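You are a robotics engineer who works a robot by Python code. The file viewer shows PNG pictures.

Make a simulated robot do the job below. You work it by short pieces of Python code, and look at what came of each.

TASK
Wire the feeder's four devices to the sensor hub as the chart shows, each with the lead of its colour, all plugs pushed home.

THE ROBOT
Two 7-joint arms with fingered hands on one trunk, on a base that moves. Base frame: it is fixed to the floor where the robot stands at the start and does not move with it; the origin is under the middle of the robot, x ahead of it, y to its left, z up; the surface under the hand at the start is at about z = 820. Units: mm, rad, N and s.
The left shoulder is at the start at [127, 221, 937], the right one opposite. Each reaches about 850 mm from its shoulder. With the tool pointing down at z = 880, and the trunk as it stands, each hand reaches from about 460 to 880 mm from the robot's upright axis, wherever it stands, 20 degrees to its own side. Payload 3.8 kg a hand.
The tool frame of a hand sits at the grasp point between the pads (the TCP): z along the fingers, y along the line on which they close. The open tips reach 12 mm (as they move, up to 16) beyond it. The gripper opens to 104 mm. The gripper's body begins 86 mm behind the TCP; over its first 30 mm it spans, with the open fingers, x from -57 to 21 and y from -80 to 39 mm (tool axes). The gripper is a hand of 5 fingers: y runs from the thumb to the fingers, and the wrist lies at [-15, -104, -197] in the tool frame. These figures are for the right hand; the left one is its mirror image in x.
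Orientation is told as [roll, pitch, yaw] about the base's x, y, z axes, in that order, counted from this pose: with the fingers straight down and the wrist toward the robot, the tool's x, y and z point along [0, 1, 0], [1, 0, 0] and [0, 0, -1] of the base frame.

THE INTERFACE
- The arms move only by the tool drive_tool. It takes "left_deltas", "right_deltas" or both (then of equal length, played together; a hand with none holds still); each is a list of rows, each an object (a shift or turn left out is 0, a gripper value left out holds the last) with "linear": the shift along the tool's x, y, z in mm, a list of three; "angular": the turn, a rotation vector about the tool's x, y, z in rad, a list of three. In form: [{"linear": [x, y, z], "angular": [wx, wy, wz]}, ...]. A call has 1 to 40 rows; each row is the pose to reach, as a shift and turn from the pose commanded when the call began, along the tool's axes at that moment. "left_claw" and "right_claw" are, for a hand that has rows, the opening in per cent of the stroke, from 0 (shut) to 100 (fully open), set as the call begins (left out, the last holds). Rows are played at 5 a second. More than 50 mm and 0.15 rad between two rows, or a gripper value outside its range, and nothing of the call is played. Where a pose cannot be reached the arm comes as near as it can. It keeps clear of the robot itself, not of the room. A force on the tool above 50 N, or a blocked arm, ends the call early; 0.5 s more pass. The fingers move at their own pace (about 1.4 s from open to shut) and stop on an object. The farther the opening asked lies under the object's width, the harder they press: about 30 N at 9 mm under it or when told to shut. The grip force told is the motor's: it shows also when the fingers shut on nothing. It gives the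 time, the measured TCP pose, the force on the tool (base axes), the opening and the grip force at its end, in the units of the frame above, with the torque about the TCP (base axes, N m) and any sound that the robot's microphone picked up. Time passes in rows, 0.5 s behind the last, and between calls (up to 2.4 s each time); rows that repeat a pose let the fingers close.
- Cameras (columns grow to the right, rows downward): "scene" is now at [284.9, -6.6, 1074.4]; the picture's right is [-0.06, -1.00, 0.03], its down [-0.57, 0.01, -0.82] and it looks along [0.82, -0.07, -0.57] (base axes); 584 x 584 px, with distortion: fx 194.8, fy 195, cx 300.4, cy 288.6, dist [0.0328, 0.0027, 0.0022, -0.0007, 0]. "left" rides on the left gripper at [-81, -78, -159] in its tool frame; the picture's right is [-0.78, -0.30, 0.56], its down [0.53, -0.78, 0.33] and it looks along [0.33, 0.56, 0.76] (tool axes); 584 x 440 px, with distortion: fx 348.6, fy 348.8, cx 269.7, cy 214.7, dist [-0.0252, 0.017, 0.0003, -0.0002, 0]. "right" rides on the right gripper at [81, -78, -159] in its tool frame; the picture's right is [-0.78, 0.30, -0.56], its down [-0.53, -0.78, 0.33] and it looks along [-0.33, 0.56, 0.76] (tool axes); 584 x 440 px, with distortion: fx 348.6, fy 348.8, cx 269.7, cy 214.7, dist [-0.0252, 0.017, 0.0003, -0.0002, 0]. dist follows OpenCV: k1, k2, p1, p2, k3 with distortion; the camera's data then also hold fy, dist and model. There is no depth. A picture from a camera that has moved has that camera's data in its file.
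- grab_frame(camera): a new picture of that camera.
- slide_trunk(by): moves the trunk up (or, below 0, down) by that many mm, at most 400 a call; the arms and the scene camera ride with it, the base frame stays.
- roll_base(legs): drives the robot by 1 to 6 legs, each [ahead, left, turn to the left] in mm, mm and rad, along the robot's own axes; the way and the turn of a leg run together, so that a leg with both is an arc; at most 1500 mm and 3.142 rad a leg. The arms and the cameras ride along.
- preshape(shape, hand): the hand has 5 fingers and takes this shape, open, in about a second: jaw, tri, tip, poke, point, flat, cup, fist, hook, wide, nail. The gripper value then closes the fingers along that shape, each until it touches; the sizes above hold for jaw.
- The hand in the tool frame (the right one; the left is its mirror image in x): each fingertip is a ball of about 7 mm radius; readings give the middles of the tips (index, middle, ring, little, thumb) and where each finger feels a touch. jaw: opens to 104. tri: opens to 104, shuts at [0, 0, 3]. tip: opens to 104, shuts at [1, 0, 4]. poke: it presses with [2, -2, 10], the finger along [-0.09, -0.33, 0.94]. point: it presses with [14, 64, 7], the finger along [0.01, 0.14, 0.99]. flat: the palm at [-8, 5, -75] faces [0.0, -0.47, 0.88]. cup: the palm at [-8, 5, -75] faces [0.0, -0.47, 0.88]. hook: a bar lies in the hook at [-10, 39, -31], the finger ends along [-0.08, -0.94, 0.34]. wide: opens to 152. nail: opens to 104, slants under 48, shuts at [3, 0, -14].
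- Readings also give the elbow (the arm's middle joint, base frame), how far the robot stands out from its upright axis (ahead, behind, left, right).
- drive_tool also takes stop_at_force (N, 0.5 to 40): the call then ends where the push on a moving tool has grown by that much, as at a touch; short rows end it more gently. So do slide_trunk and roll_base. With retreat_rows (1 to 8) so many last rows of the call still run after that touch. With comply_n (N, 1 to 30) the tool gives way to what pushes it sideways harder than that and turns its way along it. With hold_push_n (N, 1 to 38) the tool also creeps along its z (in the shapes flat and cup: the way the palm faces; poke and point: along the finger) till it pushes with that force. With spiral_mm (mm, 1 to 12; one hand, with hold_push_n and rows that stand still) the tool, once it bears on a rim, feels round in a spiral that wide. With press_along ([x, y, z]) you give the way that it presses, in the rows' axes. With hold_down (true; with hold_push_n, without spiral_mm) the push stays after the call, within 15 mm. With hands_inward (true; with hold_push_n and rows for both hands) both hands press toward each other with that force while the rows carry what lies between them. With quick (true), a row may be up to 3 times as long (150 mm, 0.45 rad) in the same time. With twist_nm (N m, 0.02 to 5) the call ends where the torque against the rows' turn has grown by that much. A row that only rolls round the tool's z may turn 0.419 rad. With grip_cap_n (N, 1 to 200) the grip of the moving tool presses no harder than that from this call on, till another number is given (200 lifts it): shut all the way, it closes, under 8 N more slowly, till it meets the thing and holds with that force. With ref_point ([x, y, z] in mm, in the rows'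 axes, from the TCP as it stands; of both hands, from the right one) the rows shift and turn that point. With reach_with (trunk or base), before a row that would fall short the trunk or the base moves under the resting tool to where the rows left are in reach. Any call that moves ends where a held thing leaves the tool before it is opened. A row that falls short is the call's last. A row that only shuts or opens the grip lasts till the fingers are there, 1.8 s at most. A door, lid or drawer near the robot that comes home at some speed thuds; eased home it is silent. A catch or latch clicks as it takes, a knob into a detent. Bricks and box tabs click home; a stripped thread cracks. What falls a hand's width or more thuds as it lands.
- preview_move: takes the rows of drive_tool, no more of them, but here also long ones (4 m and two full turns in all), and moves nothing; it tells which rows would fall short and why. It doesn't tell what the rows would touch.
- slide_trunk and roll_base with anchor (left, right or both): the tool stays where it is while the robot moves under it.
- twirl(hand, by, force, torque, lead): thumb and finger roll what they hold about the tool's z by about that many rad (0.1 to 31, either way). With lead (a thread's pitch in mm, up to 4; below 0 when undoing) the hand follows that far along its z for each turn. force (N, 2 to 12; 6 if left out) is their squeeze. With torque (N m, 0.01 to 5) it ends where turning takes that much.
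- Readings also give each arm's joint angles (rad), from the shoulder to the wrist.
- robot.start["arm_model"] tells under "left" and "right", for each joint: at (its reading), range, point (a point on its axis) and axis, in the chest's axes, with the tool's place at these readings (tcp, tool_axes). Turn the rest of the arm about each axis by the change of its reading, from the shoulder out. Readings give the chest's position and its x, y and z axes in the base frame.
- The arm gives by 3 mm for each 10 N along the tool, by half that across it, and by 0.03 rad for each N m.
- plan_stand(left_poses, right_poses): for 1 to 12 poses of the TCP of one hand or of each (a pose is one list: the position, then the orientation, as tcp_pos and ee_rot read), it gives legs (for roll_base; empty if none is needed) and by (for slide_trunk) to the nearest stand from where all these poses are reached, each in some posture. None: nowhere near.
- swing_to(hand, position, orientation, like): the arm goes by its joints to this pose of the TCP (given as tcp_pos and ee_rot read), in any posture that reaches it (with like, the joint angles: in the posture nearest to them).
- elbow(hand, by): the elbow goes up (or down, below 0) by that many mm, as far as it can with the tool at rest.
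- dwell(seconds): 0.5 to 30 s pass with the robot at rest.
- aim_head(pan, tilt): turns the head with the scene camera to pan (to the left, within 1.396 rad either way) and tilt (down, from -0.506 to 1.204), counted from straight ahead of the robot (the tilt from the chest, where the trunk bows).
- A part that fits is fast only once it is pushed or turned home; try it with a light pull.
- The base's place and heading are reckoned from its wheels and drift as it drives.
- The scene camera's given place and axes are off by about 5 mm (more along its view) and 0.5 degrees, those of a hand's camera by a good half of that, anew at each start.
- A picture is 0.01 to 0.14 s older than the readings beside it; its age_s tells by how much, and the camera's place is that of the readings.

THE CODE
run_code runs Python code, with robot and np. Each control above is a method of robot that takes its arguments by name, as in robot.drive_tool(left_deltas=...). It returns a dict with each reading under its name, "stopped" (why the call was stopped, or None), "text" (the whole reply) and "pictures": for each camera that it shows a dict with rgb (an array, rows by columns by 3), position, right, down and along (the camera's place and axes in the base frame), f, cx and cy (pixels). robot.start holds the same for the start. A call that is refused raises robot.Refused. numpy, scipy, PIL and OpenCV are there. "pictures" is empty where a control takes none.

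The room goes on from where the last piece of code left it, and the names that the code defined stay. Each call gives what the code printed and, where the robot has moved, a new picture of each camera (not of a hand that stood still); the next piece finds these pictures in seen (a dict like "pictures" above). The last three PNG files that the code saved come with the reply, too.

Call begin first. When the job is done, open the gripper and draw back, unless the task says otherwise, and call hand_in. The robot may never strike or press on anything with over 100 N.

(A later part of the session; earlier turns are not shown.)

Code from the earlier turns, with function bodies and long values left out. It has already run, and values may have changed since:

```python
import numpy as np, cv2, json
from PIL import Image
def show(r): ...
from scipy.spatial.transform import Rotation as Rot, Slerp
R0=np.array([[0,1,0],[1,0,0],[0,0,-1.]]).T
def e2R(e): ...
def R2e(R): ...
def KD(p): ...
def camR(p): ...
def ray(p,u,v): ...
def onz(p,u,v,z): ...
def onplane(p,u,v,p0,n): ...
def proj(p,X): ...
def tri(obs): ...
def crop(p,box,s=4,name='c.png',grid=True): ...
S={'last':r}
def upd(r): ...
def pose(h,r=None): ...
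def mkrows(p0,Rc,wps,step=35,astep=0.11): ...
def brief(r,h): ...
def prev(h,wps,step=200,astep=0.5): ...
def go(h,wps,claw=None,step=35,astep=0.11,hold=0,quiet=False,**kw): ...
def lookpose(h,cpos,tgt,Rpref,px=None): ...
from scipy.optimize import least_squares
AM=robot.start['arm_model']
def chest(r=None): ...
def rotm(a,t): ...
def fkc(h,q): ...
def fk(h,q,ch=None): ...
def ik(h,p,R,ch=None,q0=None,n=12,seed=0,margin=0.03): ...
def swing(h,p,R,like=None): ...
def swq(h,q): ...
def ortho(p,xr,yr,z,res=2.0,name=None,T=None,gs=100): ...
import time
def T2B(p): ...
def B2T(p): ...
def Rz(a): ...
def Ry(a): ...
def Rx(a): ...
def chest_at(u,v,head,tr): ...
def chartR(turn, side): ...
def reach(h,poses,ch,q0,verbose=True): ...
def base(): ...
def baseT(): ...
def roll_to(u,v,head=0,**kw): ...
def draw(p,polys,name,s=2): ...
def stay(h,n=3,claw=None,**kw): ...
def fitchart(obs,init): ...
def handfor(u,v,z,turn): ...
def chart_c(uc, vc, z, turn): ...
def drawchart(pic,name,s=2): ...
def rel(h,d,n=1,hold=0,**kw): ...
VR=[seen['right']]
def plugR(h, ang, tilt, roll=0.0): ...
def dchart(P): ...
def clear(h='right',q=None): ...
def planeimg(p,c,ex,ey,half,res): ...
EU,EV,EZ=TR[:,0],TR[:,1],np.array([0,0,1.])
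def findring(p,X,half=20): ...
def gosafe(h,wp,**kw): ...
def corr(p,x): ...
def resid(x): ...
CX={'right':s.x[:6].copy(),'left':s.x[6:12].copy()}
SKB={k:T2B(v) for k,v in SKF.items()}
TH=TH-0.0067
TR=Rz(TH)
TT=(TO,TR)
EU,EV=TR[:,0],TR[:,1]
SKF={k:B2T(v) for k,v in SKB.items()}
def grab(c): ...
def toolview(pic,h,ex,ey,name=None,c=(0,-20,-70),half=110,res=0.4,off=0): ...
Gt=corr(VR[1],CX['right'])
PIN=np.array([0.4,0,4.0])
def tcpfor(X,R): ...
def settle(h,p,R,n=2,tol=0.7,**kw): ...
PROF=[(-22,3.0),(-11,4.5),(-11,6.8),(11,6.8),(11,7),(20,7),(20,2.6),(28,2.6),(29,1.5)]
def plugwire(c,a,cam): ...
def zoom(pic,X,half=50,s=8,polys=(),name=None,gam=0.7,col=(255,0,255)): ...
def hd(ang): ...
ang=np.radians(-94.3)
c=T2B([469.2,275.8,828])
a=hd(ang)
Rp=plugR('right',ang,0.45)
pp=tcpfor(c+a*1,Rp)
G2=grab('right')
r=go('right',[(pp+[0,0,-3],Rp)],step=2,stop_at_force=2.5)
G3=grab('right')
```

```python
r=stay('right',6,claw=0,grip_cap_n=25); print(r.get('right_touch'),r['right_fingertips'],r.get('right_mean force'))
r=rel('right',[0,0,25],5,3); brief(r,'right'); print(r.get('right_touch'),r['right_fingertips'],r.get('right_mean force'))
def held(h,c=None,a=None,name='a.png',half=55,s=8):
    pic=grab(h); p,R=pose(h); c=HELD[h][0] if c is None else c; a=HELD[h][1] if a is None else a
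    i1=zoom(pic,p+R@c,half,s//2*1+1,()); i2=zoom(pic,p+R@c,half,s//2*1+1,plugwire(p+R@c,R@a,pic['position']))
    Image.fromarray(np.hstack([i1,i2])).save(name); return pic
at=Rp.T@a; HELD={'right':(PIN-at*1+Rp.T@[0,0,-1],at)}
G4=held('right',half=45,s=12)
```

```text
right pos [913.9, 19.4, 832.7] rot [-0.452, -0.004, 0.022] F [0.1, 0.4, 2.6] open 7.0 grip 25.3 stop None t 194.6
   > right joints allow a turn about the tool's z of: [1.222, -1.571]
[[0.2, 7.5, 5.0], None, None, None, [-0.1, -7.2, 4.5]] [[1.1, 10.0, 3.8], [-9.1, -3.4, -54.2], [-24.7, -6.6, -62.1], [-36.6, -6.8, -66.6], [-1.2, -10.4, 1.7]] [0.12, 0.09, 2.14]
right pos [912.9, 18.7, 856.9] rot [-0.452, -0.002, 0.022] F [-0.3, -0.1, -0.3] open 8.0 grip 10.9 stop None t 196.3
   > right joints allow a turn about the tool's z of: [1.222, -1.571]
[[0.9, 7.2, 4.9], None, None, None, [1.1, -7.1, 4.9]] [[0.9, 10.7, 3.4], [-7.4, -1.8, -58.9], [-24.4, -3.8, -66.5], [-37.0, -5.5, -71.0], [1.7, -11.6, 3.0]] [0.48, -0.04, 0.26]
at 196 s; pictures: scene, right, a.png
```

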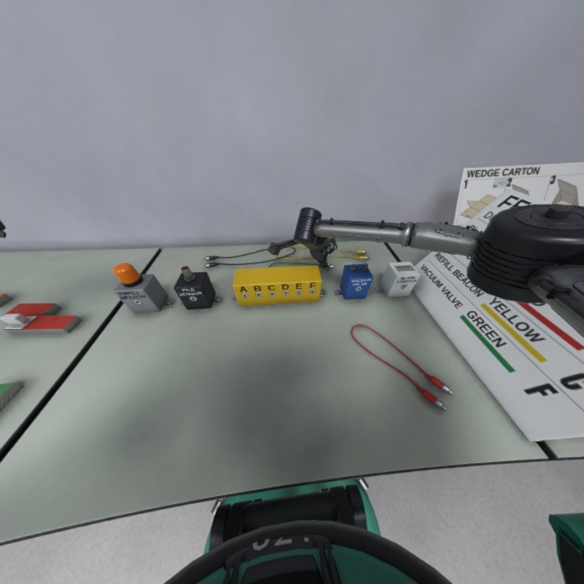

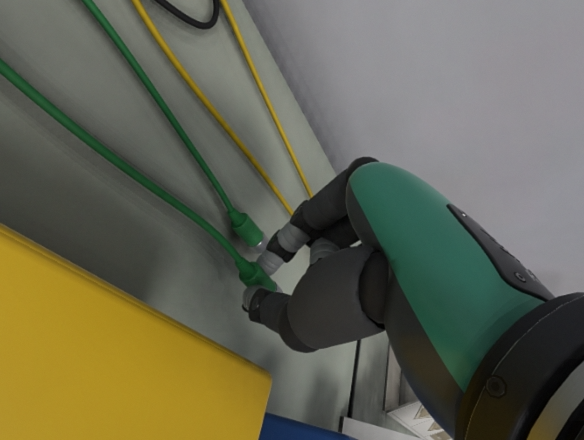

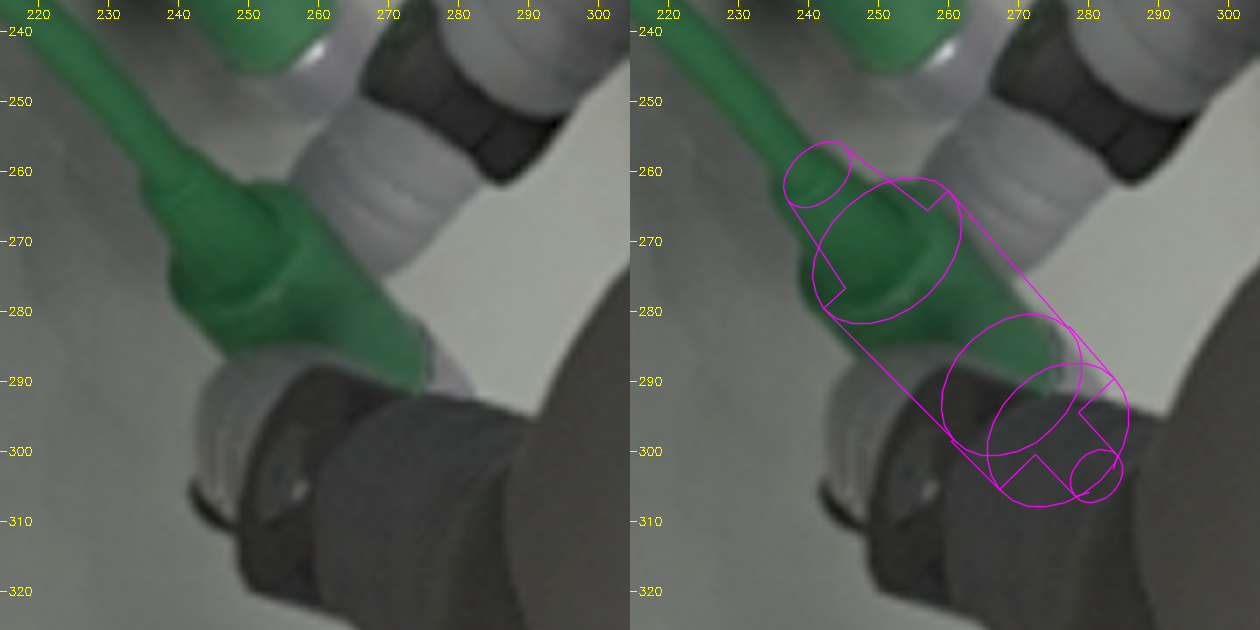

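```python
def ike(h,p,R,ez,q0=None,ch=None):
    ch=ch or chest(); rg=np.array(AM[h]['range']); lo=rg[:,0]+.01;hi=rg[:,1]-.01
    q0=np.clip(S['last'][h+'_joint angles'] if q0 is None else q0,lo+1e-3,hi-1e-3)
    def f(q):
        pp,RR,pts=fk(h,q,ch); return np.r_[(pp-p)/100,Rot.from_matrix(RR.T@R).as_rotvec(),(pts[3][2]-ez)/3000]
    s=least_squares(f,q0,bounds=(lo,hi)); return s.x,np.linalg.norm(s.fun[:6])
for v in (340,211):
  for u in (270,330):
    for ez in (1130,1200,1260):
        q,e=ike('right',T2B([u,v,867]),plugR('right',0,0.45),ez); print(v,u,ez,q.round(2).tolist(),round(e,3),clear('right',q))
```

```text
340 270 1130 [1.93, 1.1, -1.97, 2.25, 1.35, -0.57, -0.49] 0.0 {'elbow': [40.0, -43.0, 1130.0], 'ce': 32, 'cf': 65, 'cw': 261}
340 270 1200 [2.35, 0.94, -2.42, 2.25, 1.41, -0.34, -0.39] 0.0 {'elbow': [52.0, -19.0, 1200.0], 'ce': 92, 'cf': 125, 'cw': 261}
340 270 1260 [2.46, 0.85, -2.56, 2.25, 1.42, -0.23, -0.33] 0.001 {'elbow': [56.0, -2.0, 1229.0], 'ce': 124, 'cf': 157, 'cw': 261}
340 330 1130 [1.9, 0.98, -1.92, 2.02, 1.57, -0.56, -0.71] 0.0 {'elbow': [69.0, -22.0, 1130.0], 'ce': 50, 'cf': 83, 'cw': 261}
340 330 1200 [2.27, 0.83, -2.36, 2.02, 1.81, -0.32, -0.77] 0.0 {'elbow': [78.0, 3.0, 1200.0], 'ce': 109, 'cf': 142, 'cw': 261}
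340 330 1260 [2.42, 0.7, -2.56, 2.02, 2.19, -0.18, -1.04] 0.0 {'elbow': [82.0, 30.0, 1239.0], 'ce': 154, 'cf': 187, 'cw': 261}
211 270 1130 [2.47, 1.45, -2.52, 2.2, 1.88, -0.63, -1.22] 0.0 {'elbow': [-60.0, -83.0, 1130.0], 'ce': 29, 'cf': 56, 'cw': 148}
211 270 1200 [2.5, 1.44, -2.56, 2.2, 1.89, -0.62, -1.23] 0.002 {'elbow': [-59.0, -83.0, 1132.0], 'ce': 30, 'cf': 56, 'cw': 149}
211 270 1260 [2.5, 1.44, -2.56, 2.2, 1.89, -0.62, -1.23] 0.004 {'elbow': [-58.0, -83.0, 1133.0], 'ce': 30, 'cf': 56, 'cw': 149}
211 330 1130 [2.05, 1.29, -2.08, 1.98, 1.99, -0.64, -1.31] 0.0 {'elbow': [-10.0, -68.0, 1130.0], 'ce': 13, 'cf': 46, 'cw': 148}
211 330 1200 [2.44, 1.16, -2.56, 1.97, 2.25, -0.5, -1.47] 0.0 {'elbow': [1.0, -57.0, 1177.0], 'ce': 50, 'cf': 83, 'cw': 148}
211 330 1260 [2.44, 1.16, -2.56, 1.97, 2.25, -0.51, -1.47] 0.002 {'elbow': [1.0, -57.0, 1177.0], 'ce': 50, 'cf': 83, 'cw': 149}
at 196 s; pictures: none, as the robot has not moved
```

```python
gosafe('right',[(T2B([465,276,960]),plugR('right',ang,0.45)),(T2B([400,280,970]),plugR('right',-1.2,0.45))],step=20,astep=0.07)
r=upd(robot.elbow(hand='right',by=70)); print(clear())
gosafe('right',[(T2B([310,290,950]),plugR('right',-0.5,0.45)),(T2B([285,335,890]),plugR('right',0,0.45))],step=20,astep=0.07)
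print(S['last']['right_gripper_force'],S['last'].get('right_touch'))
G5=held('right',half=45,s=12)
```

```text
right [400.1 279.5 970.2] F [0.6, 0.6, -0.8] open 8.7 None [1.922, 0.763, -1.644, 1.897, 0.955, -1.381, 0.682] {'elbow': [112.0, 25.0, 1151.0], 'ce': 101, 'cf': 134, 'cw': 377}
{'elbow': [99.0, 42.0, 1225.0], 'ce': 154, 'cf': 187, 'cw': 376}
right [286.2 334.9 890.5] F [0.4, -0.2, 0.2] open 8.5 None [2.161, 1.056, -2.136, 2.211, 1.536, -0.52, -0.579] {'elbow': [42.0, -36.0, 1164.0], 'ce': 56, 'cf': 89, 'cw': 269}
11.5 [[2.3, 6.7, 5.4], None, None, None, [1.9, -7.8, 4.0]]
at 205 s; pictures: scene, right, a.png
```

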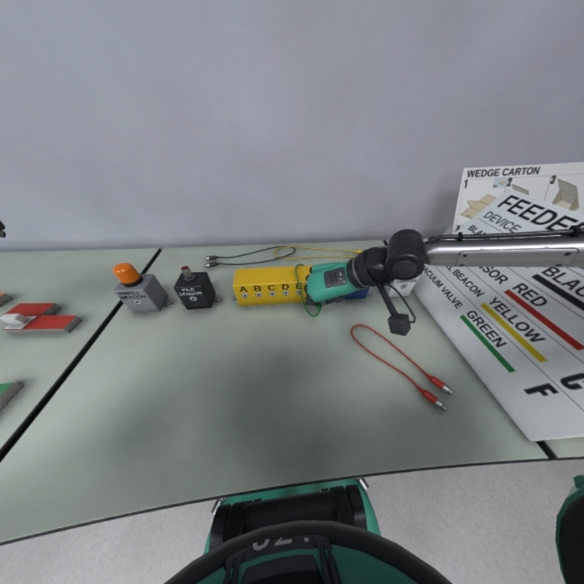

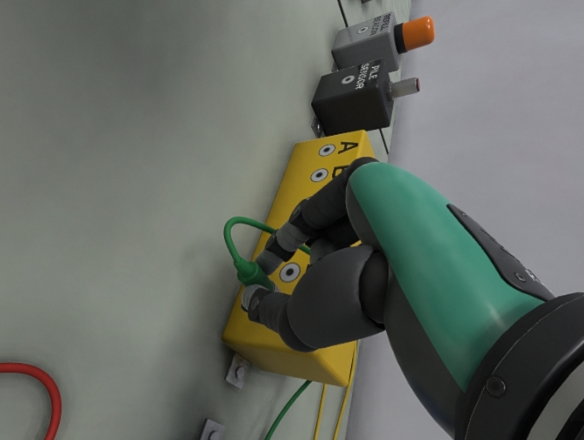

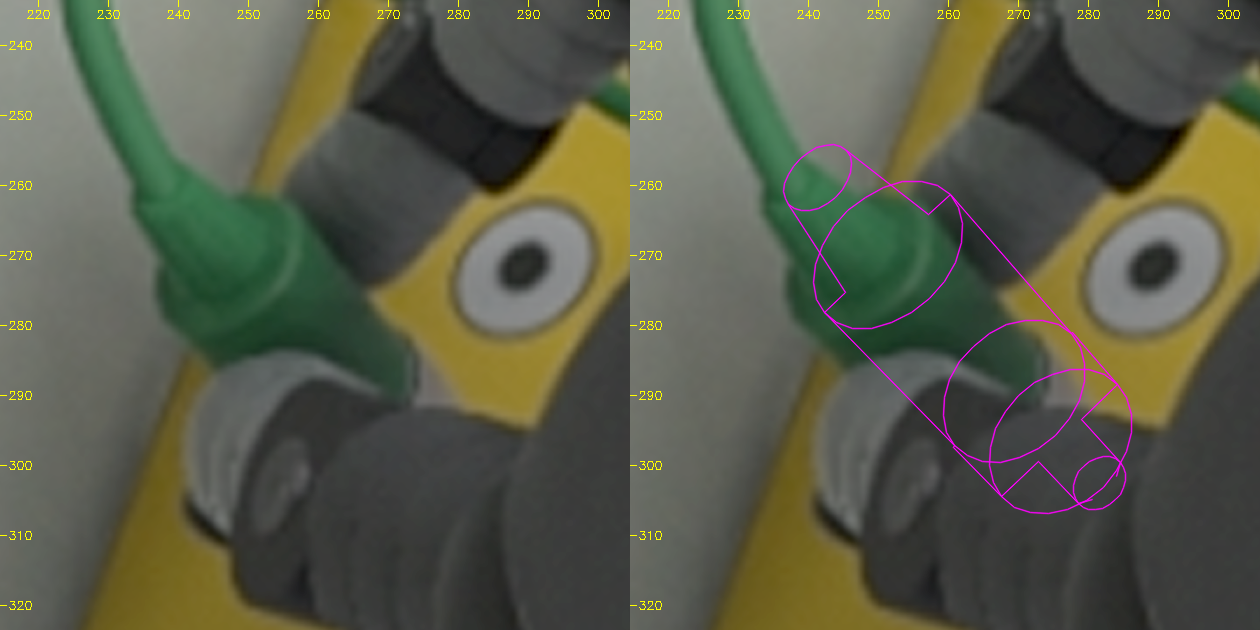

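```python
# spheres of the right hand in 'tip' shape (tool frame): x,y,z,r
HS=np.array([[0,16,4,8],[0,-16,4,8],[2,26,-8,9],[4,36,-30,9],[6,30,-75,14],[0,-28,-12,9],[0,-35,-48,12],[5,-28,-80,17],[-10,5,-30,10],[-10,25,-30,10],[-27,20,-35,10],[-43,15,-45,10],[-45,25,-75,14],
 [-15,0,-95,25],[-40,0,-95,20],[5,0,-95,20],[-15,-40,-112,28],[-15,-62,-138,38],[-15,-85,-172,42],[-15,-104,-197,52],[45,-76,-158,12],[88,-82,-166,26]],float)
BOX={'hub':([347,315,820],[412,546,901]),'vac':([347,178,820],[410,244,902]),'vacf':([368,185,900],[388,237,925]),'cnt':([347,48,820],[410,115,902]),'pile':([347,617,820],[410,684,902]),'pilet':([366,638,900],[390,662,935]),
 'beacon':([347,747,820],[410,814,902]),'dome':([360,762,900],[397,799,955]),'table':([0,-700,700],[662,1700,820.6]),'wall':([670,-2000,0],[900,2000,3000]),'puzzle':([80,930,820],[450,1700,875])}
def hclear(h,p,R,skip=0):
    hs=HS[skip:].copy()
    if h=='left': hs[:,0]*=-1
    P=np.array([B2T(p+R@s[:3]) for s in hs]); out={}
    for k,(lo,hi) in BOX.items():
        d=np.linalg.norm(np.maximum(np.maximum(np.array(lo)-P,P-np.array(hi)),0),axis=1)-hs[:,3]; out[k]=(round(d.min()),int(d.argmin())+skip)
    d=[dchart(T2B(x))-s[3] for x,s in zip(P,hs)]; out['chart']=(round(min(d)),int(np.argmin(d))+skip)
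    return {k:v for k,v in sorted(out.items(),key=lambda a:a[1][0])[:3]}
def hh(pr,pl):
    a=HS[:,:3]@pr[1].T+pr[0]; b=(HS[:,:3]*[-1,1,1])@pl[1].T+pl[0]
    return round((np.linalg.norm(a[:,None]-b[None],axis=2)-HS[:,3][:,None]-HS[:,3][None]).min())
for cp,px,Rpref in [([250,600,930],(400,150),plugR('left',-0.5,0.6)),([250,600,930],(430,250),plugR('left',-0.5,0.6)),([220,590,940],(400,100),plugR('left',0.0,0.6)),([250,600,940],(420,250),Rz(TH-1.2)@Ry(-0.5)@R0)]:
    p,R=lookpose('left',T2B(cp),T2B([315,340,870]),Rpref,px=px)
    q,e=ike('left',p,R,1080)
    print(B2T(p),R2e(R).round(2).tolist(),hclear('left',p,R),hh(pose('right'),(p,R)),q.round(2).tolist(),round(e,3))
```

```text
[363.3 441.3 950.4] [1.02, -0.42, -2.01] {'hub': (33, 1), 'pilet': (51, 19), 'pile': (69, 19)} 56 [1.44, 0.96, -1.47, 1.81, 2.85, -0.5, -2.46] 0.001
[315.9 419.3 968.2] [1.11, -0.46, -2.32] {'pilet': (45, 19), 'hub': (53, 5), 'pile': (65, 19)} 27 [1.33, 0.91, -1.34, 1.78, 2.85, -0.78, -2.53] 0.001
[375.7 471.1 932.2] [0.81, -0.49, -1.62] {'hub': (13, 1), 'pilet': (63, 17), 'pile': (70, 17)} 85 [1.57, 1.04, -1.65, 1.94, 2.85, -0.18, -2.2] 0.0
[365.8 443.7 915.1] [-0.11, -0.99, -1.17] {'pilet': (-21, 19), 'pile': (-18, 19), 'hub': (-9, 5)} 88 [1.03, 0.79, -1.09, 1.53, 2.85, -0.74, -1.71] 0.003
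at 205 s; pictures: none, as the robot has not moved
```

```python
def margin(h,q):
    rg=np.array(AM[h]['range']); return float(np.minimum(q-rg[:,0],rg[:,1]-q).min())
def findview(h,tgt,dirT,dist=(230,320),n=150,spread=0.25,seed=0,other=None,minc=25,top=3):
    rs=np.random.RandomState(seed); out=[]; dirT=np.array(dirT,float); dirT/=np.linalg.norm(dirT)
    o='left' if h=='right' else 'right'; other=other or pose(o); ez=S['last'][h+'_elbow'][2]
    for i in range(n):
        d=dirT+rs.randn(3)*spread; d/=np.linalg.norm(d); D=rs.uniform(*dist)
        px=(rs.uniform(350,500),rs.uniform(70,360)) if h=='left' else (rs.uniform(60,200),rs.uniform(70,360))
        sg=1 if h=='left' else -1
        p,R=lookpose(h,tgt+TR@d*D,tgt,plugR(h,sg*rs.uniform(-0.8,1.5),rs.uniform(0,0.8),rs.uniform(-.4,.4)),px=px)
        c=min(v[0] for v in hclear(h,p,R).values()); c2=hh(other,(p,R)) if h=='left' else hh((p,R),other)
        if c<minc or c2<minc+10: continue
        q,e=ike(h,p,R,ez)
        if e>0.003 or margin(h,q)<0.2 or q[5]>-0.3: continue
        if h=='right' and min(list(clear(h,q).values())[1:])<40: continue
        out.append((np.arccos(d@dirT)+D/400,p,R,q,d,D,c,c2,px))
    out.sort(key=lambda a:a[0])
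    for o_ in out[:top]: print(B2T(o_[1]),R2e(o_[2]).round(2).tolist(),o_[3].round(2).tolist(),'dir',o_[4].round(2).tolist(),round(o_[5]),o_[6:8],np.round(o_[8]))
    return [(o_[1],o_[2]) for o_ in out[:top]]
t0=time.time(); vv=findview('left',T2B([320,340,870]),[-0.35,1,0.15],n=400); print(time.time()-t0)
```

```text
[379.8 440.6 967.7] [0.95, -0.08, -1.66] [1.88, 0.9, -1.79, 2.03, 1.18, -0.31, -0.65] dir [-0.37, 0.81, 0.45] 264 (55, 48) [377.  77.]
[ 299.6  431.4 1009.8] [1.11, -0.04, -2.24] [1.9, 1.05, -1.75, 2.06, 2.63, -0.54, -2.37] dir [-0.3, 0.86, 0.42] 319 (104, 43) [429. 207.]
[366.9 487.  949.4] [0.62, -0.16, -1.43] [1.89, 0.99, -1.76, 2.02, 1.46, -0.48, -0.59] dir [-0.39, 0.78, 0.49] 299 (35, 85) [360.  80.]
10.895673990249634
at 205 s; pictures: none, as the robot has not moved
```

```python
p,R=lookpose('left',T2B([215,570,985]),T2B([320,340,870]),vv[0][1],px=(390,90)); print(B2T(p),hclear('left',p,R),hh(pose('right'),(p,R)),ike('left',p,R,1130))
gosafe('left',[(T2B([300,650,1060]),plugR('left',0.2,0.5)),(p+[0,0,50],R),(p,R)])
def sideview(h,name='a.png',half=35,s=9,extra=()):
    o='left' if h=='right' else 'right'; pic=grab(o); p,R=pose(h); c=p+R@HELD[h][0]; a=R@HELD[h][1]
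    i1=zoom(pic,c+a*12,half,s,()); i2=zoom(pic,c+a*12,half,s,plugwire(c,a,pic['position'])+list(extra))
    Image.fromarray(np.hstack([i1,i2])).save(name); return pic
L1=sideview('right')
```

```text
[369.5 449.7 975. ] {'hub': (61, 1), 'pilet': (134, 17), 'table': (137, 21)} 55 (array([ 1.9,  1. , -1.8,  2.1,  1.3, -0.2, -0.8]), np.float64(9.307061885171381e-13))
left [370.  448.5 976.2] F [0.2, 0.6, 0.1] open 14.5 None [1.264, 0.939, -1.122, 2.066, 1.297, -0.536, -1.018] [  56.4  867.4 1033. ]
at 208 s; pictures: scene, left, a.png
```

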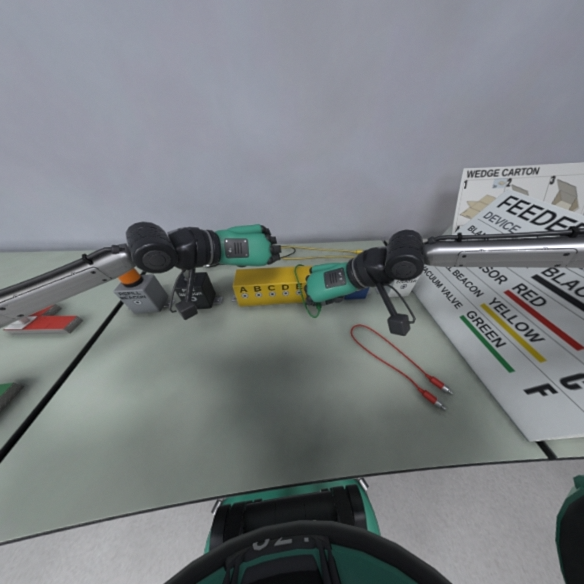

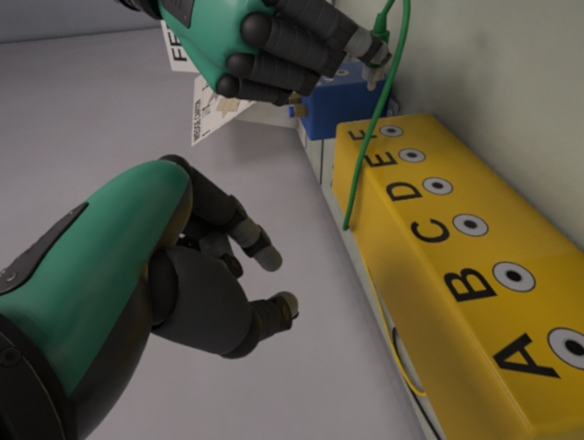

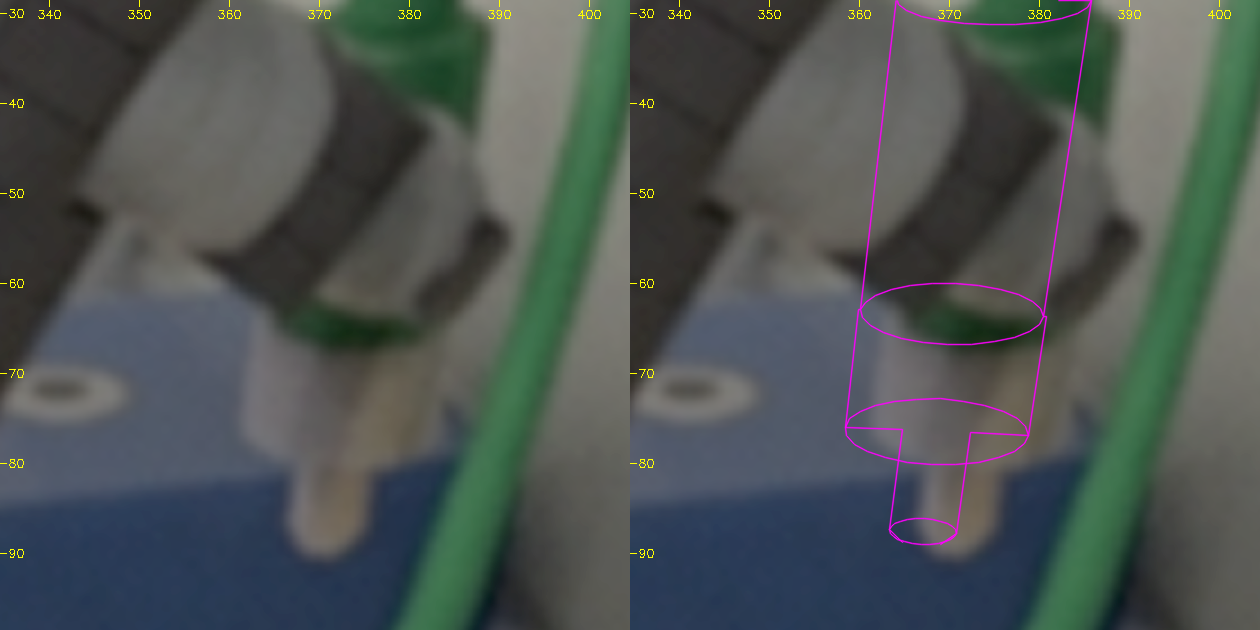

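```python
PROF=[(-22,3.0),(-11,4.7),(-11,6.9),(11,6.9),(11,7.4),(20,7.4),(20,3),(27.5,3),(29,1.5)]
def fitplug(h,obs,pr=None):
    p,R=pr or pose(h); c0,a0=HELD[h]
    e1=np.cross(a0,[0,1,0]); e1/=np.linalg.norm(e1); e2=np.cross(a0,e1)
    def un(x):
        a=a0+e1*x[3]+e2*x[4]; return c0+x[:3],a/np.linalg.norm(a)
    def f(x):
        c,a=un(x); out=[(proj(pic,p+R@(c+a*s))-[u,v])/0.7 for pic,s,u,v in obs]
        return np.r_[np.concatenate(out),x[:3]/4,x[3:]/0.2]
    s=least_squares(f,np.zeros(5),x_scale=[1,1,1,.03,.03]); c,a=un(s.x); HELD[h]=(c,a)
    print('held c',c.round(2).tolist(),'a',a.round(3).tolist(),'a in table',(TR.T@R@a).round(3).tolist(),'res',(s.fun[:-5]*.7).round(1).tolist())
fitplug('right',[(G5,-22,238.7,261.3),(G5,-11,247.7,272),(L1,29,370.5,90),(L1,20,372.5,77.5),(L1,-11,378.3,29)])
def align(h,key,gap,Rnom,off=(0,0,0)):
    c,a=HELD[h]; w=Rnom@a; ax=np.cross(w,EU); s=np.linalg.norm(ax)
    R=Rot.from_rotvec(ax/s*np.arcsin(s)).as_matrix()@Rnom if s>1e-6 else Rnom
    return SKB[key]+TR@np.array(off,float)-EU*gap-R@(c+a*29),R
def tipT(h):
    p,R=pose(h); return B2T(p+R@(HELD[h][0]+29*HELD[h][1]))
pa,Ra=align('right','F',8,plugR('right',0,0.45)); print(B2T(pa),hclear('right',pa+EU*18,Ra))
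go('right',[(pa-EU*8,Ra),(pa,Ra)],step=10,stop_at_force=4); settle('right',pa,Ra)
print('tip',tipT('right'),SKF['F'])
ring=lambda k:[np.array([SKB[k]+r*(EV*np.cos(t)+EZ*np.sin(t)) for t in np.linspace(0,2*np.pi,25)]) for r in (3.1,8.5)]
L2=sideview('right',extra=ring('F')); G6=held('right',name='b.png',half=45,s=12)
```

```text
held c [1.94, -0.5, 7.29] a [-0.892, 0.014, 0.451] a in table [1.0, 0.013, -0.014] res [-0.6, 0.0, 0.2, -0.3, 0.3, -0.2, -0.2, -0.2, -0.4, 0.6]
[308.9 341.1 870.3] {'hub': (7, 10), 'table': (38, 1), 'vac': (64, 6)}
right pos [745.2, 66.8, 871.2] rot [-0.469, 0.0, 1.663] F [0.2, 0.2, 0.5] open 8.5 grip 11.1 stop None t 209.6
   > right joints allow a turn about the tool's z of: [0.0, -1.92]
settled err [ 0.9 -1.2 -0.7] 0.0052 F [-0.3, 0.1, 0.0]
tip [340.3 339.5 862.3] [347.4 340.6 863. ]
at 211 s; pictures: scene, right, a.png, b.png
```

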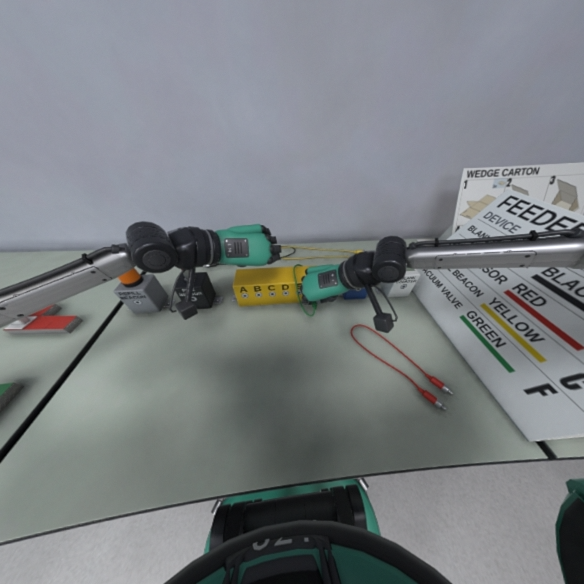

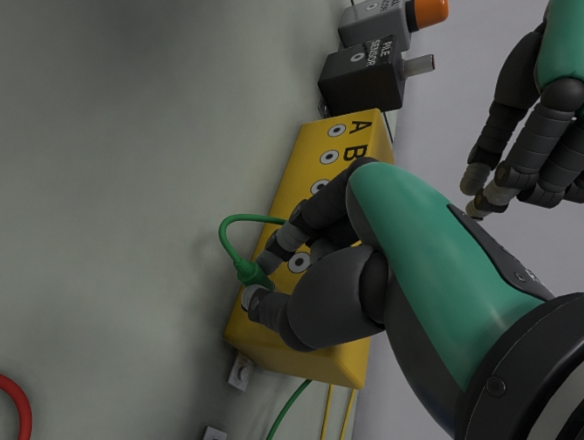

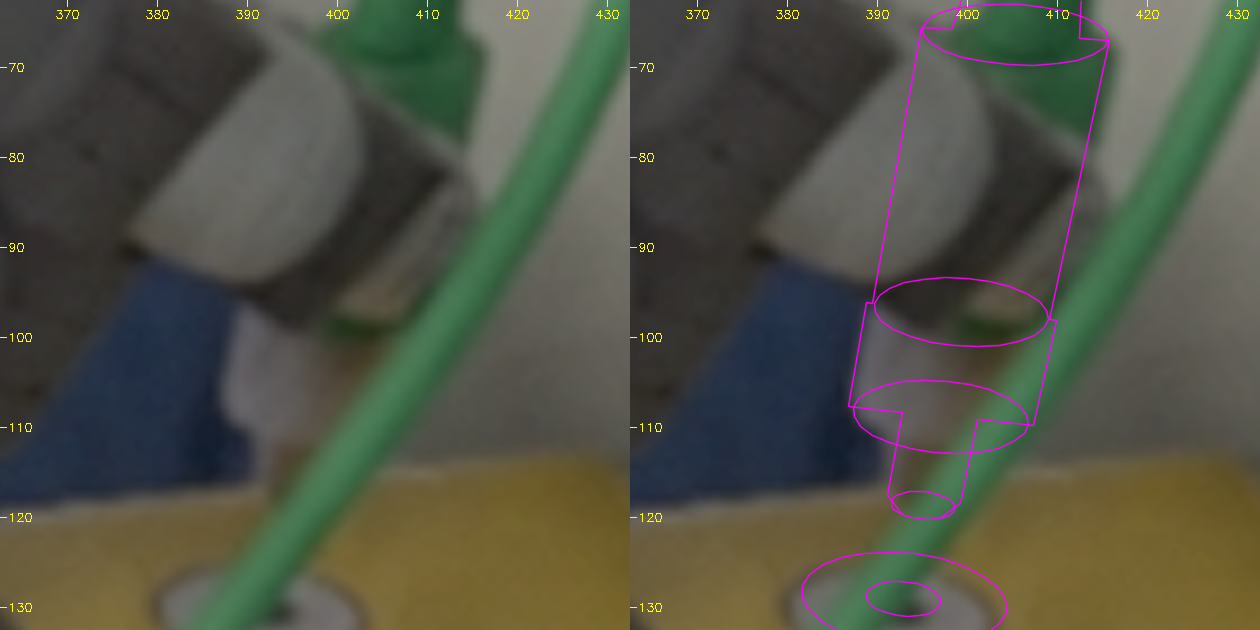

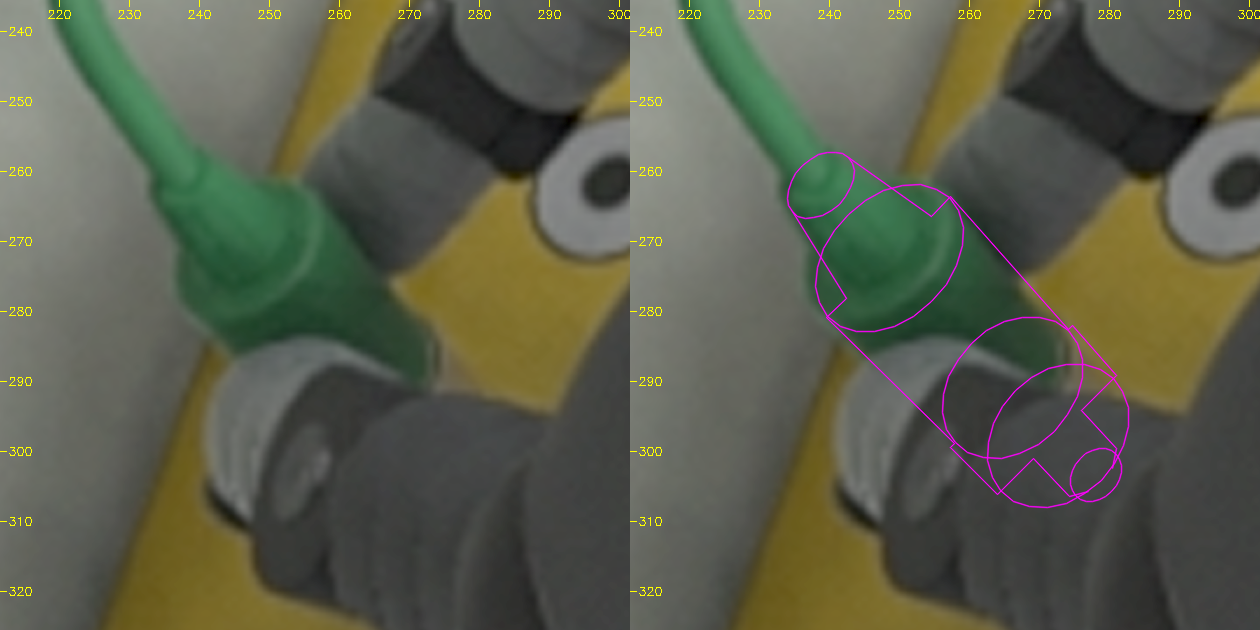

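```python
def rep(h,key):
    r=S['last']; F=r.get(h+'_mean force',r[h+'_wrist_force'])
    print('tip-sock',tipT(h)-SKF[key],'F(T)',np.array(F)@TR,'grip',r[h+'_gripper_force'],'touch',[t for t in (r.get(h+'_touch') or []) if t],[l for l in r['text'].split('\n') if not l.startswith(('left','right_','right joints','clock','trunk travel','robot x','stands out','chest','head pan'))])
e=SKF['F']-tipT('right')
r=rel('right',TR@[3,e[1],e[2]],2,1,stop_at_force=4); rep('right','F')
r=rel('right',EU*15,10,0,stop_at_force=4); rep('right','F')
L3=sideview('right',extra=ring('F'))
```

```text
tip-sock [-5.8  1.1 -1.1] F(T) [-1.3  0.1 -0.7] grip 11.2 touch [[1.8, 5.2, 4.7], [1.3, -7.5, 4.2]] []
tip-sock [4.  0.9 2. ] F(T) [-0.8 -0.7  0.3] grip 22.1 touch [] ["stopped in row 9 (right hand): the force on the tool changed by as much as was asked; the commanded pose now lies on the row's line, as far along as the tool got"]
at 214 s; pictures: scene, right, a.png
```

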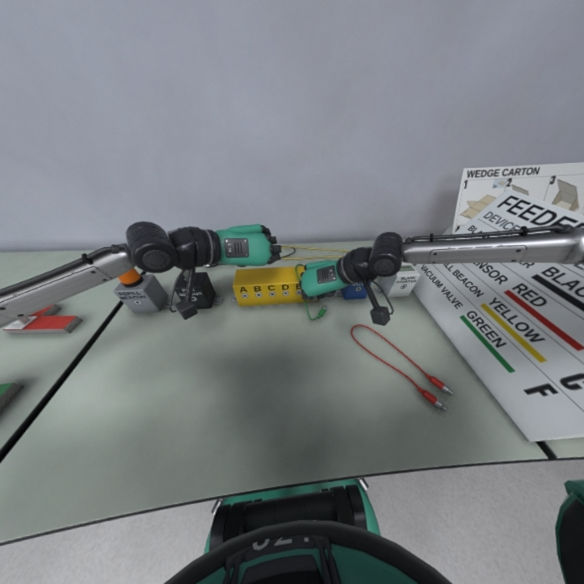

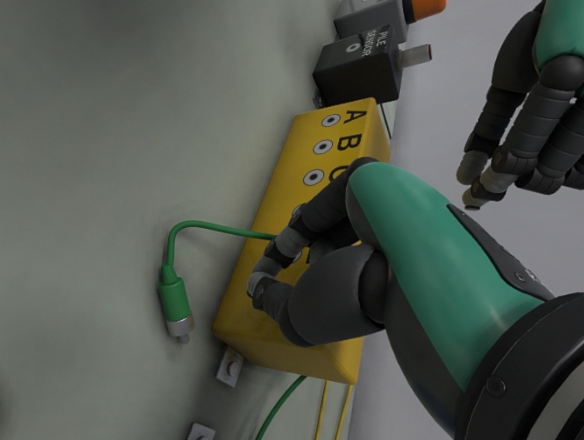

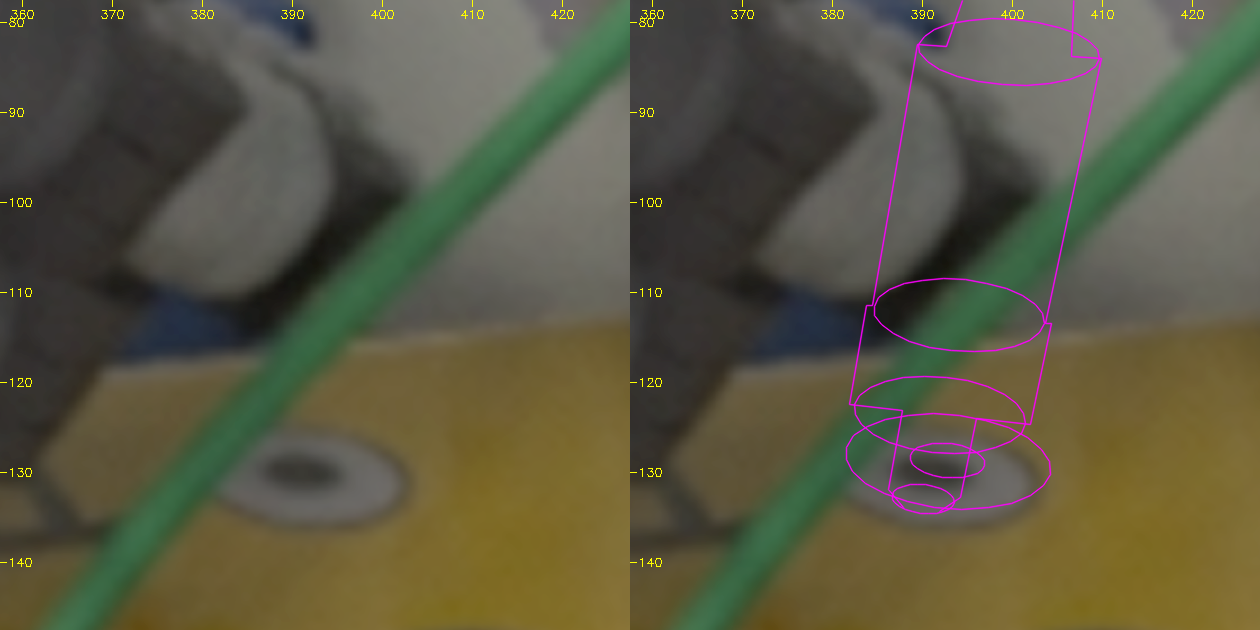

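```python
r=rel('right',TR@[-40,0,30],4,0,claw=20)
gosafe('left',[(T2B([330,560,1040]),pose('left')[1]),(T2B([300,650,1060]),plugR('left',0.2,0.5))])
gosafe('right',[(T2B([290,340,980]),plugR('right',-0.8,0.3)),(T2B([300,380,1010]),plugR('right',-np.pi/2,0))])
upd(robot.preshape(shape='nail',hand='right'))
stay('right',6,claw=24)
p,R=lookpose('left',T2B([290,650,1020]),T2B([300,380,1030]),plugR('left',-0.3,0.5),px=(420,200))
print(B2T(p),R2e(R).round(2).tolist(),hclear('left',p,R),hh(pose('right'),(p,R)),ike('left',p,R,1100))
```

```text
left [ 298.7  650.7 1060. ] F [0.1, 0.1, 0.7] open 14.5 None [1.447, 1.361, -0.841, 2.133, 1.772, -1.171, -0.757] [ -38.6  927.8 1109.4]
right [ 300.2  382.2 1010.8] F [-0.7, 0.3, 0.1] open 21.4 None [2.34, 0.635, -1.857, 2.087, 1.363, -1.323, 1.492] {'elbow': [97.0, 56.0, 1245.0], 'ce': 178, 'cf': 211, 'cw': 454}
right pos [733.9, 107.1, 1010.4] rot [-0.001, -0.003, 0.103] F [0.6, -0.2, -0.7] open 25.7 grip 0.0 stop None t 227.4
   > right joints allow a turn about the tool's z of: [2.269, -3.84]
[ 360.   478.5 1084.3] [1.15, -0.82, -2.39] {'dome': (81, 19), 'pilet': (89, 21), 'pile': (104, 21)} 61 (array([ 1.2,  0.8, -0.9,  1.5,  2.9, -1.1, -2.1]), np.float64(0.0026149630640861284))
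at 227 s; pictures: scene, right, left
```

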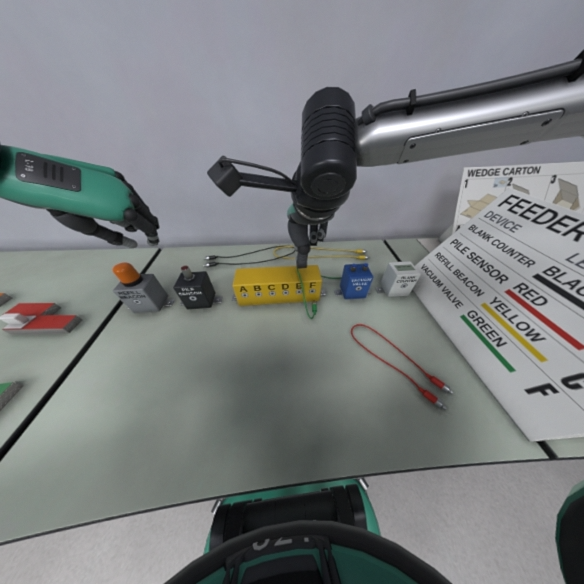

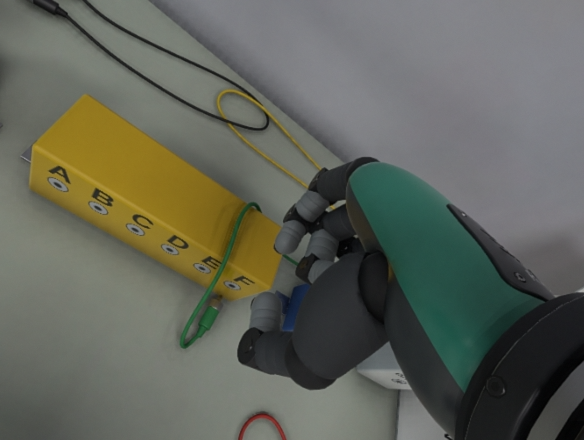

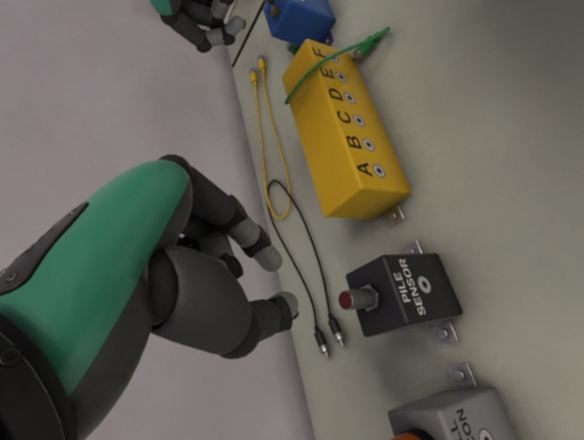

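```python
p,R=lookpose('left',T2B([280,640,1050]),T2B([300,380,1030]),plugR('left',0.2,0.5),px=(360,90))
print(B2T(p),R2e(R).round(2).tolist(),hclear('left',p,R),hh(pose('right'),(p,R)),ike('left',p,R,1100))
gosafe('left',[(p,R)])
a1=toolview(grab('left'),'right',[0,1,0],[0,0,1],c=(0,0,-30),half=55,res=0.2); print(S['last']['right_fingertips'])
stay('right',6,claw=9); print(S['last']['right_fingertips'])
a2=toolview(grab('left'),'right',[0,1,0],[0,0,1],c=(0,0,-30),half=55,res=0.2)
Image.fromarray((255*(np.hstack([a1,a2])/255.)**0.7).astype('u1')).save('a.png')
```

```text
[ 396.7  484.3 1025.5] [0.54, -0.67, -1.72] {'hub': (104, 1), 'dome': (108, 19), 'pilet': (113, 17)} 77 (array([ 1.7,  0.9, -1.5,  1.6,  2.9, -0.8, -1.8]), np.float64(6.621897149776019e-05))
left [ 396.4  484.6 1023.5] F [-0.4, 0.0, 0.0] open 14.5 None [1.187, 0.785, -0.824, 1.564, 2.29, -0.944, -1.48] [  77.5  835.7 1010.9]
[[1.8, 20.2, -14.3], [-9.3, -3.2, -47.6], [-24.6, -6.7, -54.4], [-35.9, -8.2, -60.1], [1.9, -19.9, -14.9]]
right pos [733.9, 106.2, 1010.3] rot [-0.001, -0.003, 0.103] F [0.1, 0.7, 0.8] open 9.1 grip 0.1 stop None t 231.8
   > right joints allow a turn about the tool's z of: [2.269, -3.84]
[[3.9, 11.8, -13.2], [-9.3, -3.2, -47.6], [-24.3, -7.4, -56.1], [-35.9, -7.3, -62.4], [3.1, -12.2, -15.2]]
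at 232 s; pictures: scene, right, left, a.png
```

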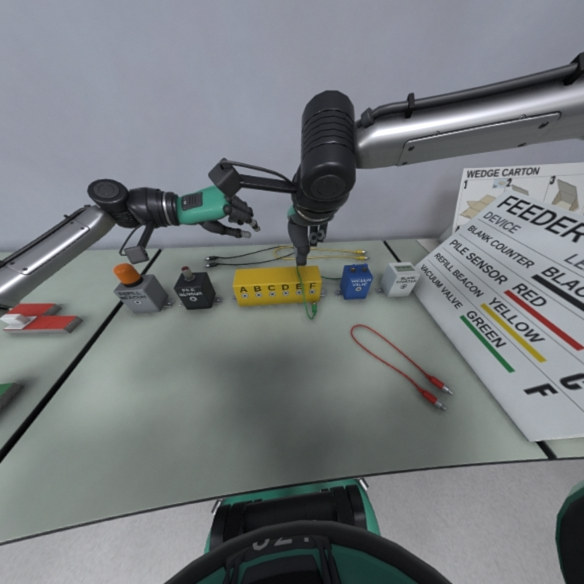

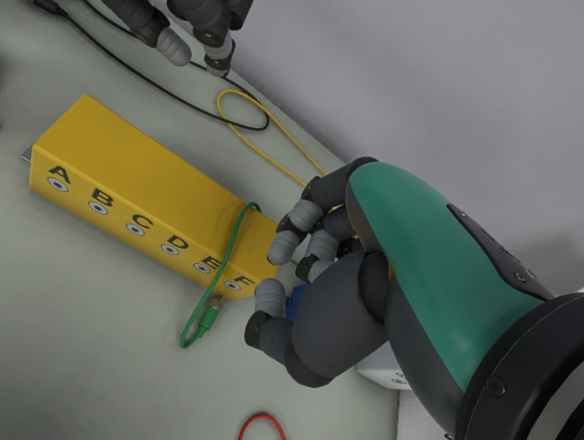

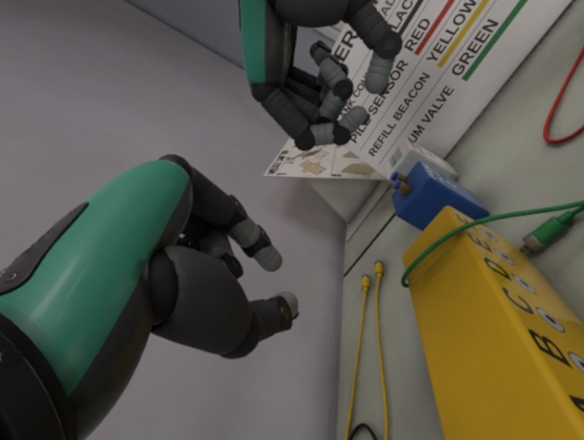

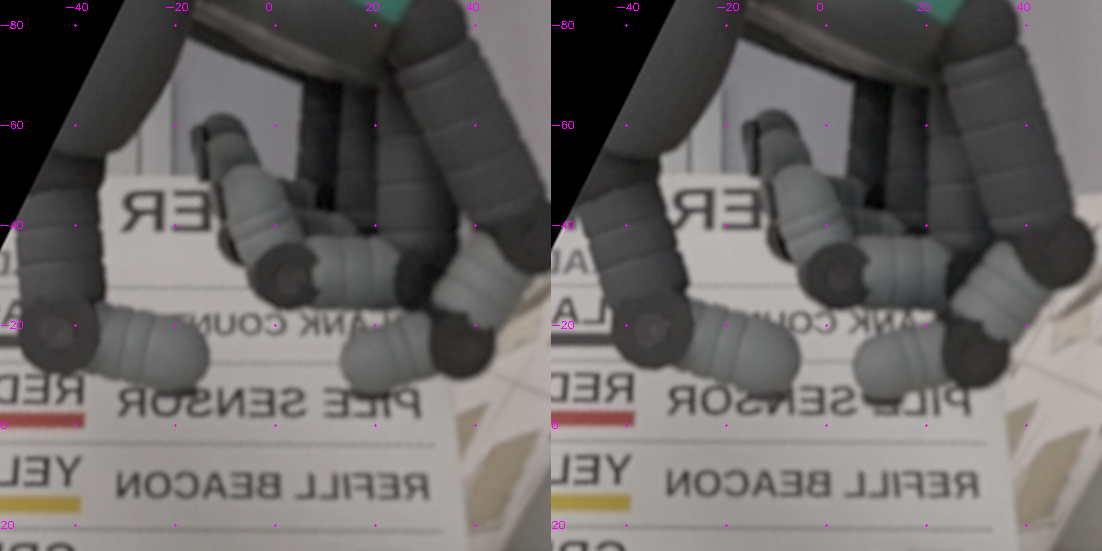

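```python
A1=grab('right'); A2=grab('left')
i1=ortho(A1,(230,360),(290,410),827.3,0.2,None,T=TT,gs=10); i2=ortho(A2,(230,360),(290,410),827.3,0.2,None,T=TT,gs=10)
Image.fromarray(np.hstack([i1,i2])).save('a.png'); print(B2T(A1['position']),B2T(A2['position']))
```

```text
[ 217.9  467.5 1173.4] [ 278.   640.1 1047.5]
at 232 s; pictures: a.png
```

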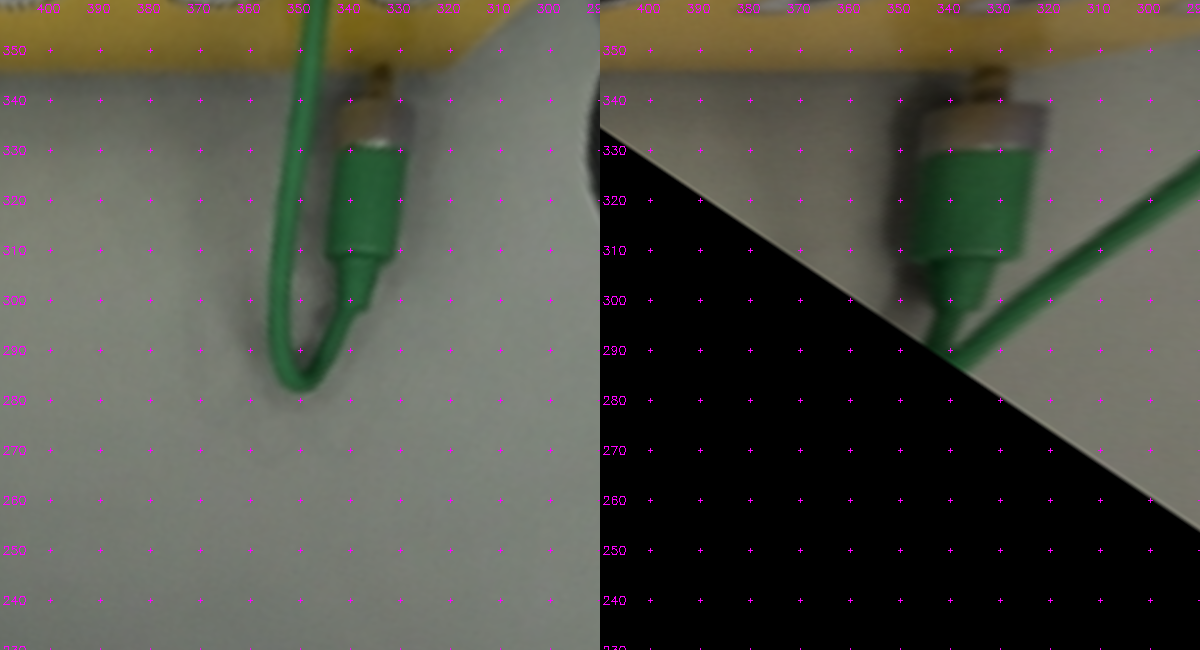

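```python
upd(robot.preshape(shape='tip',hand='right'))
gosafe('left',[(T2B([370,520,1020]),plugR('left',-0.05,0.6,0.0))])
ang=np.radians(-4.5); c=T2B([319,336.7,827.3]); a=hd(ang); Rp=plugR('right',ang,0.55); pp=tcpfor(c-a*2,Rp)
print(hclear('right',pp,Rp,2))
q,e=ike('right',pp,Rp,1170); print(clear('right',q))
gosafe('right',[(T2B([300,335,980]),plugR('right',-0.8,0.4)),(pp+[0,0,100],Rp)],claw=22)
go('right',[(pp+[0,0,60],Rp)],step=10,stop_at_force=3)
A1=grab('right'); zoom(A1,c,70,6,plugwire(c,a,A1['position']),'a.png');
```

```text
left [ 370.6  520.  1021.2] F [1.0, 0.0, -0.1] open 14.5 None [1.573, 0.944, -1.126, 1.93, 1.587, -1.033, -0.871] [  73.1  869.5 1091. ]
{'hub': (7, 11), 'table': (7, 2), 'vac': (68, 5)}
{'elbow': [76.0, -9.0, 1170.0], 'ce': 81, 'cf': 114, 'cw': 243}
right [314.4 336.  930.2] F [0.6, 0.2, 0.0] open 20.0 None [2.26, 1.019, -2.133, 2.203, 1.405, -0.539, -0.38] {'elbow': [44.0, -31.0, 1182.0], 'ce': 71, 'cf': 104, 'cw': 292}
right pos [752.7, 62.8, 891.0] rot [-0.549, 0.003, 1.591] F [-0.8, -0.2, 0.0] open 20.0 grip 0.0 stop None t 241.4
   > right joints allow a turn about the tool's z of: [2.094, -3.491]
at 241 s; pictures: scene, right, left, a.png
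```

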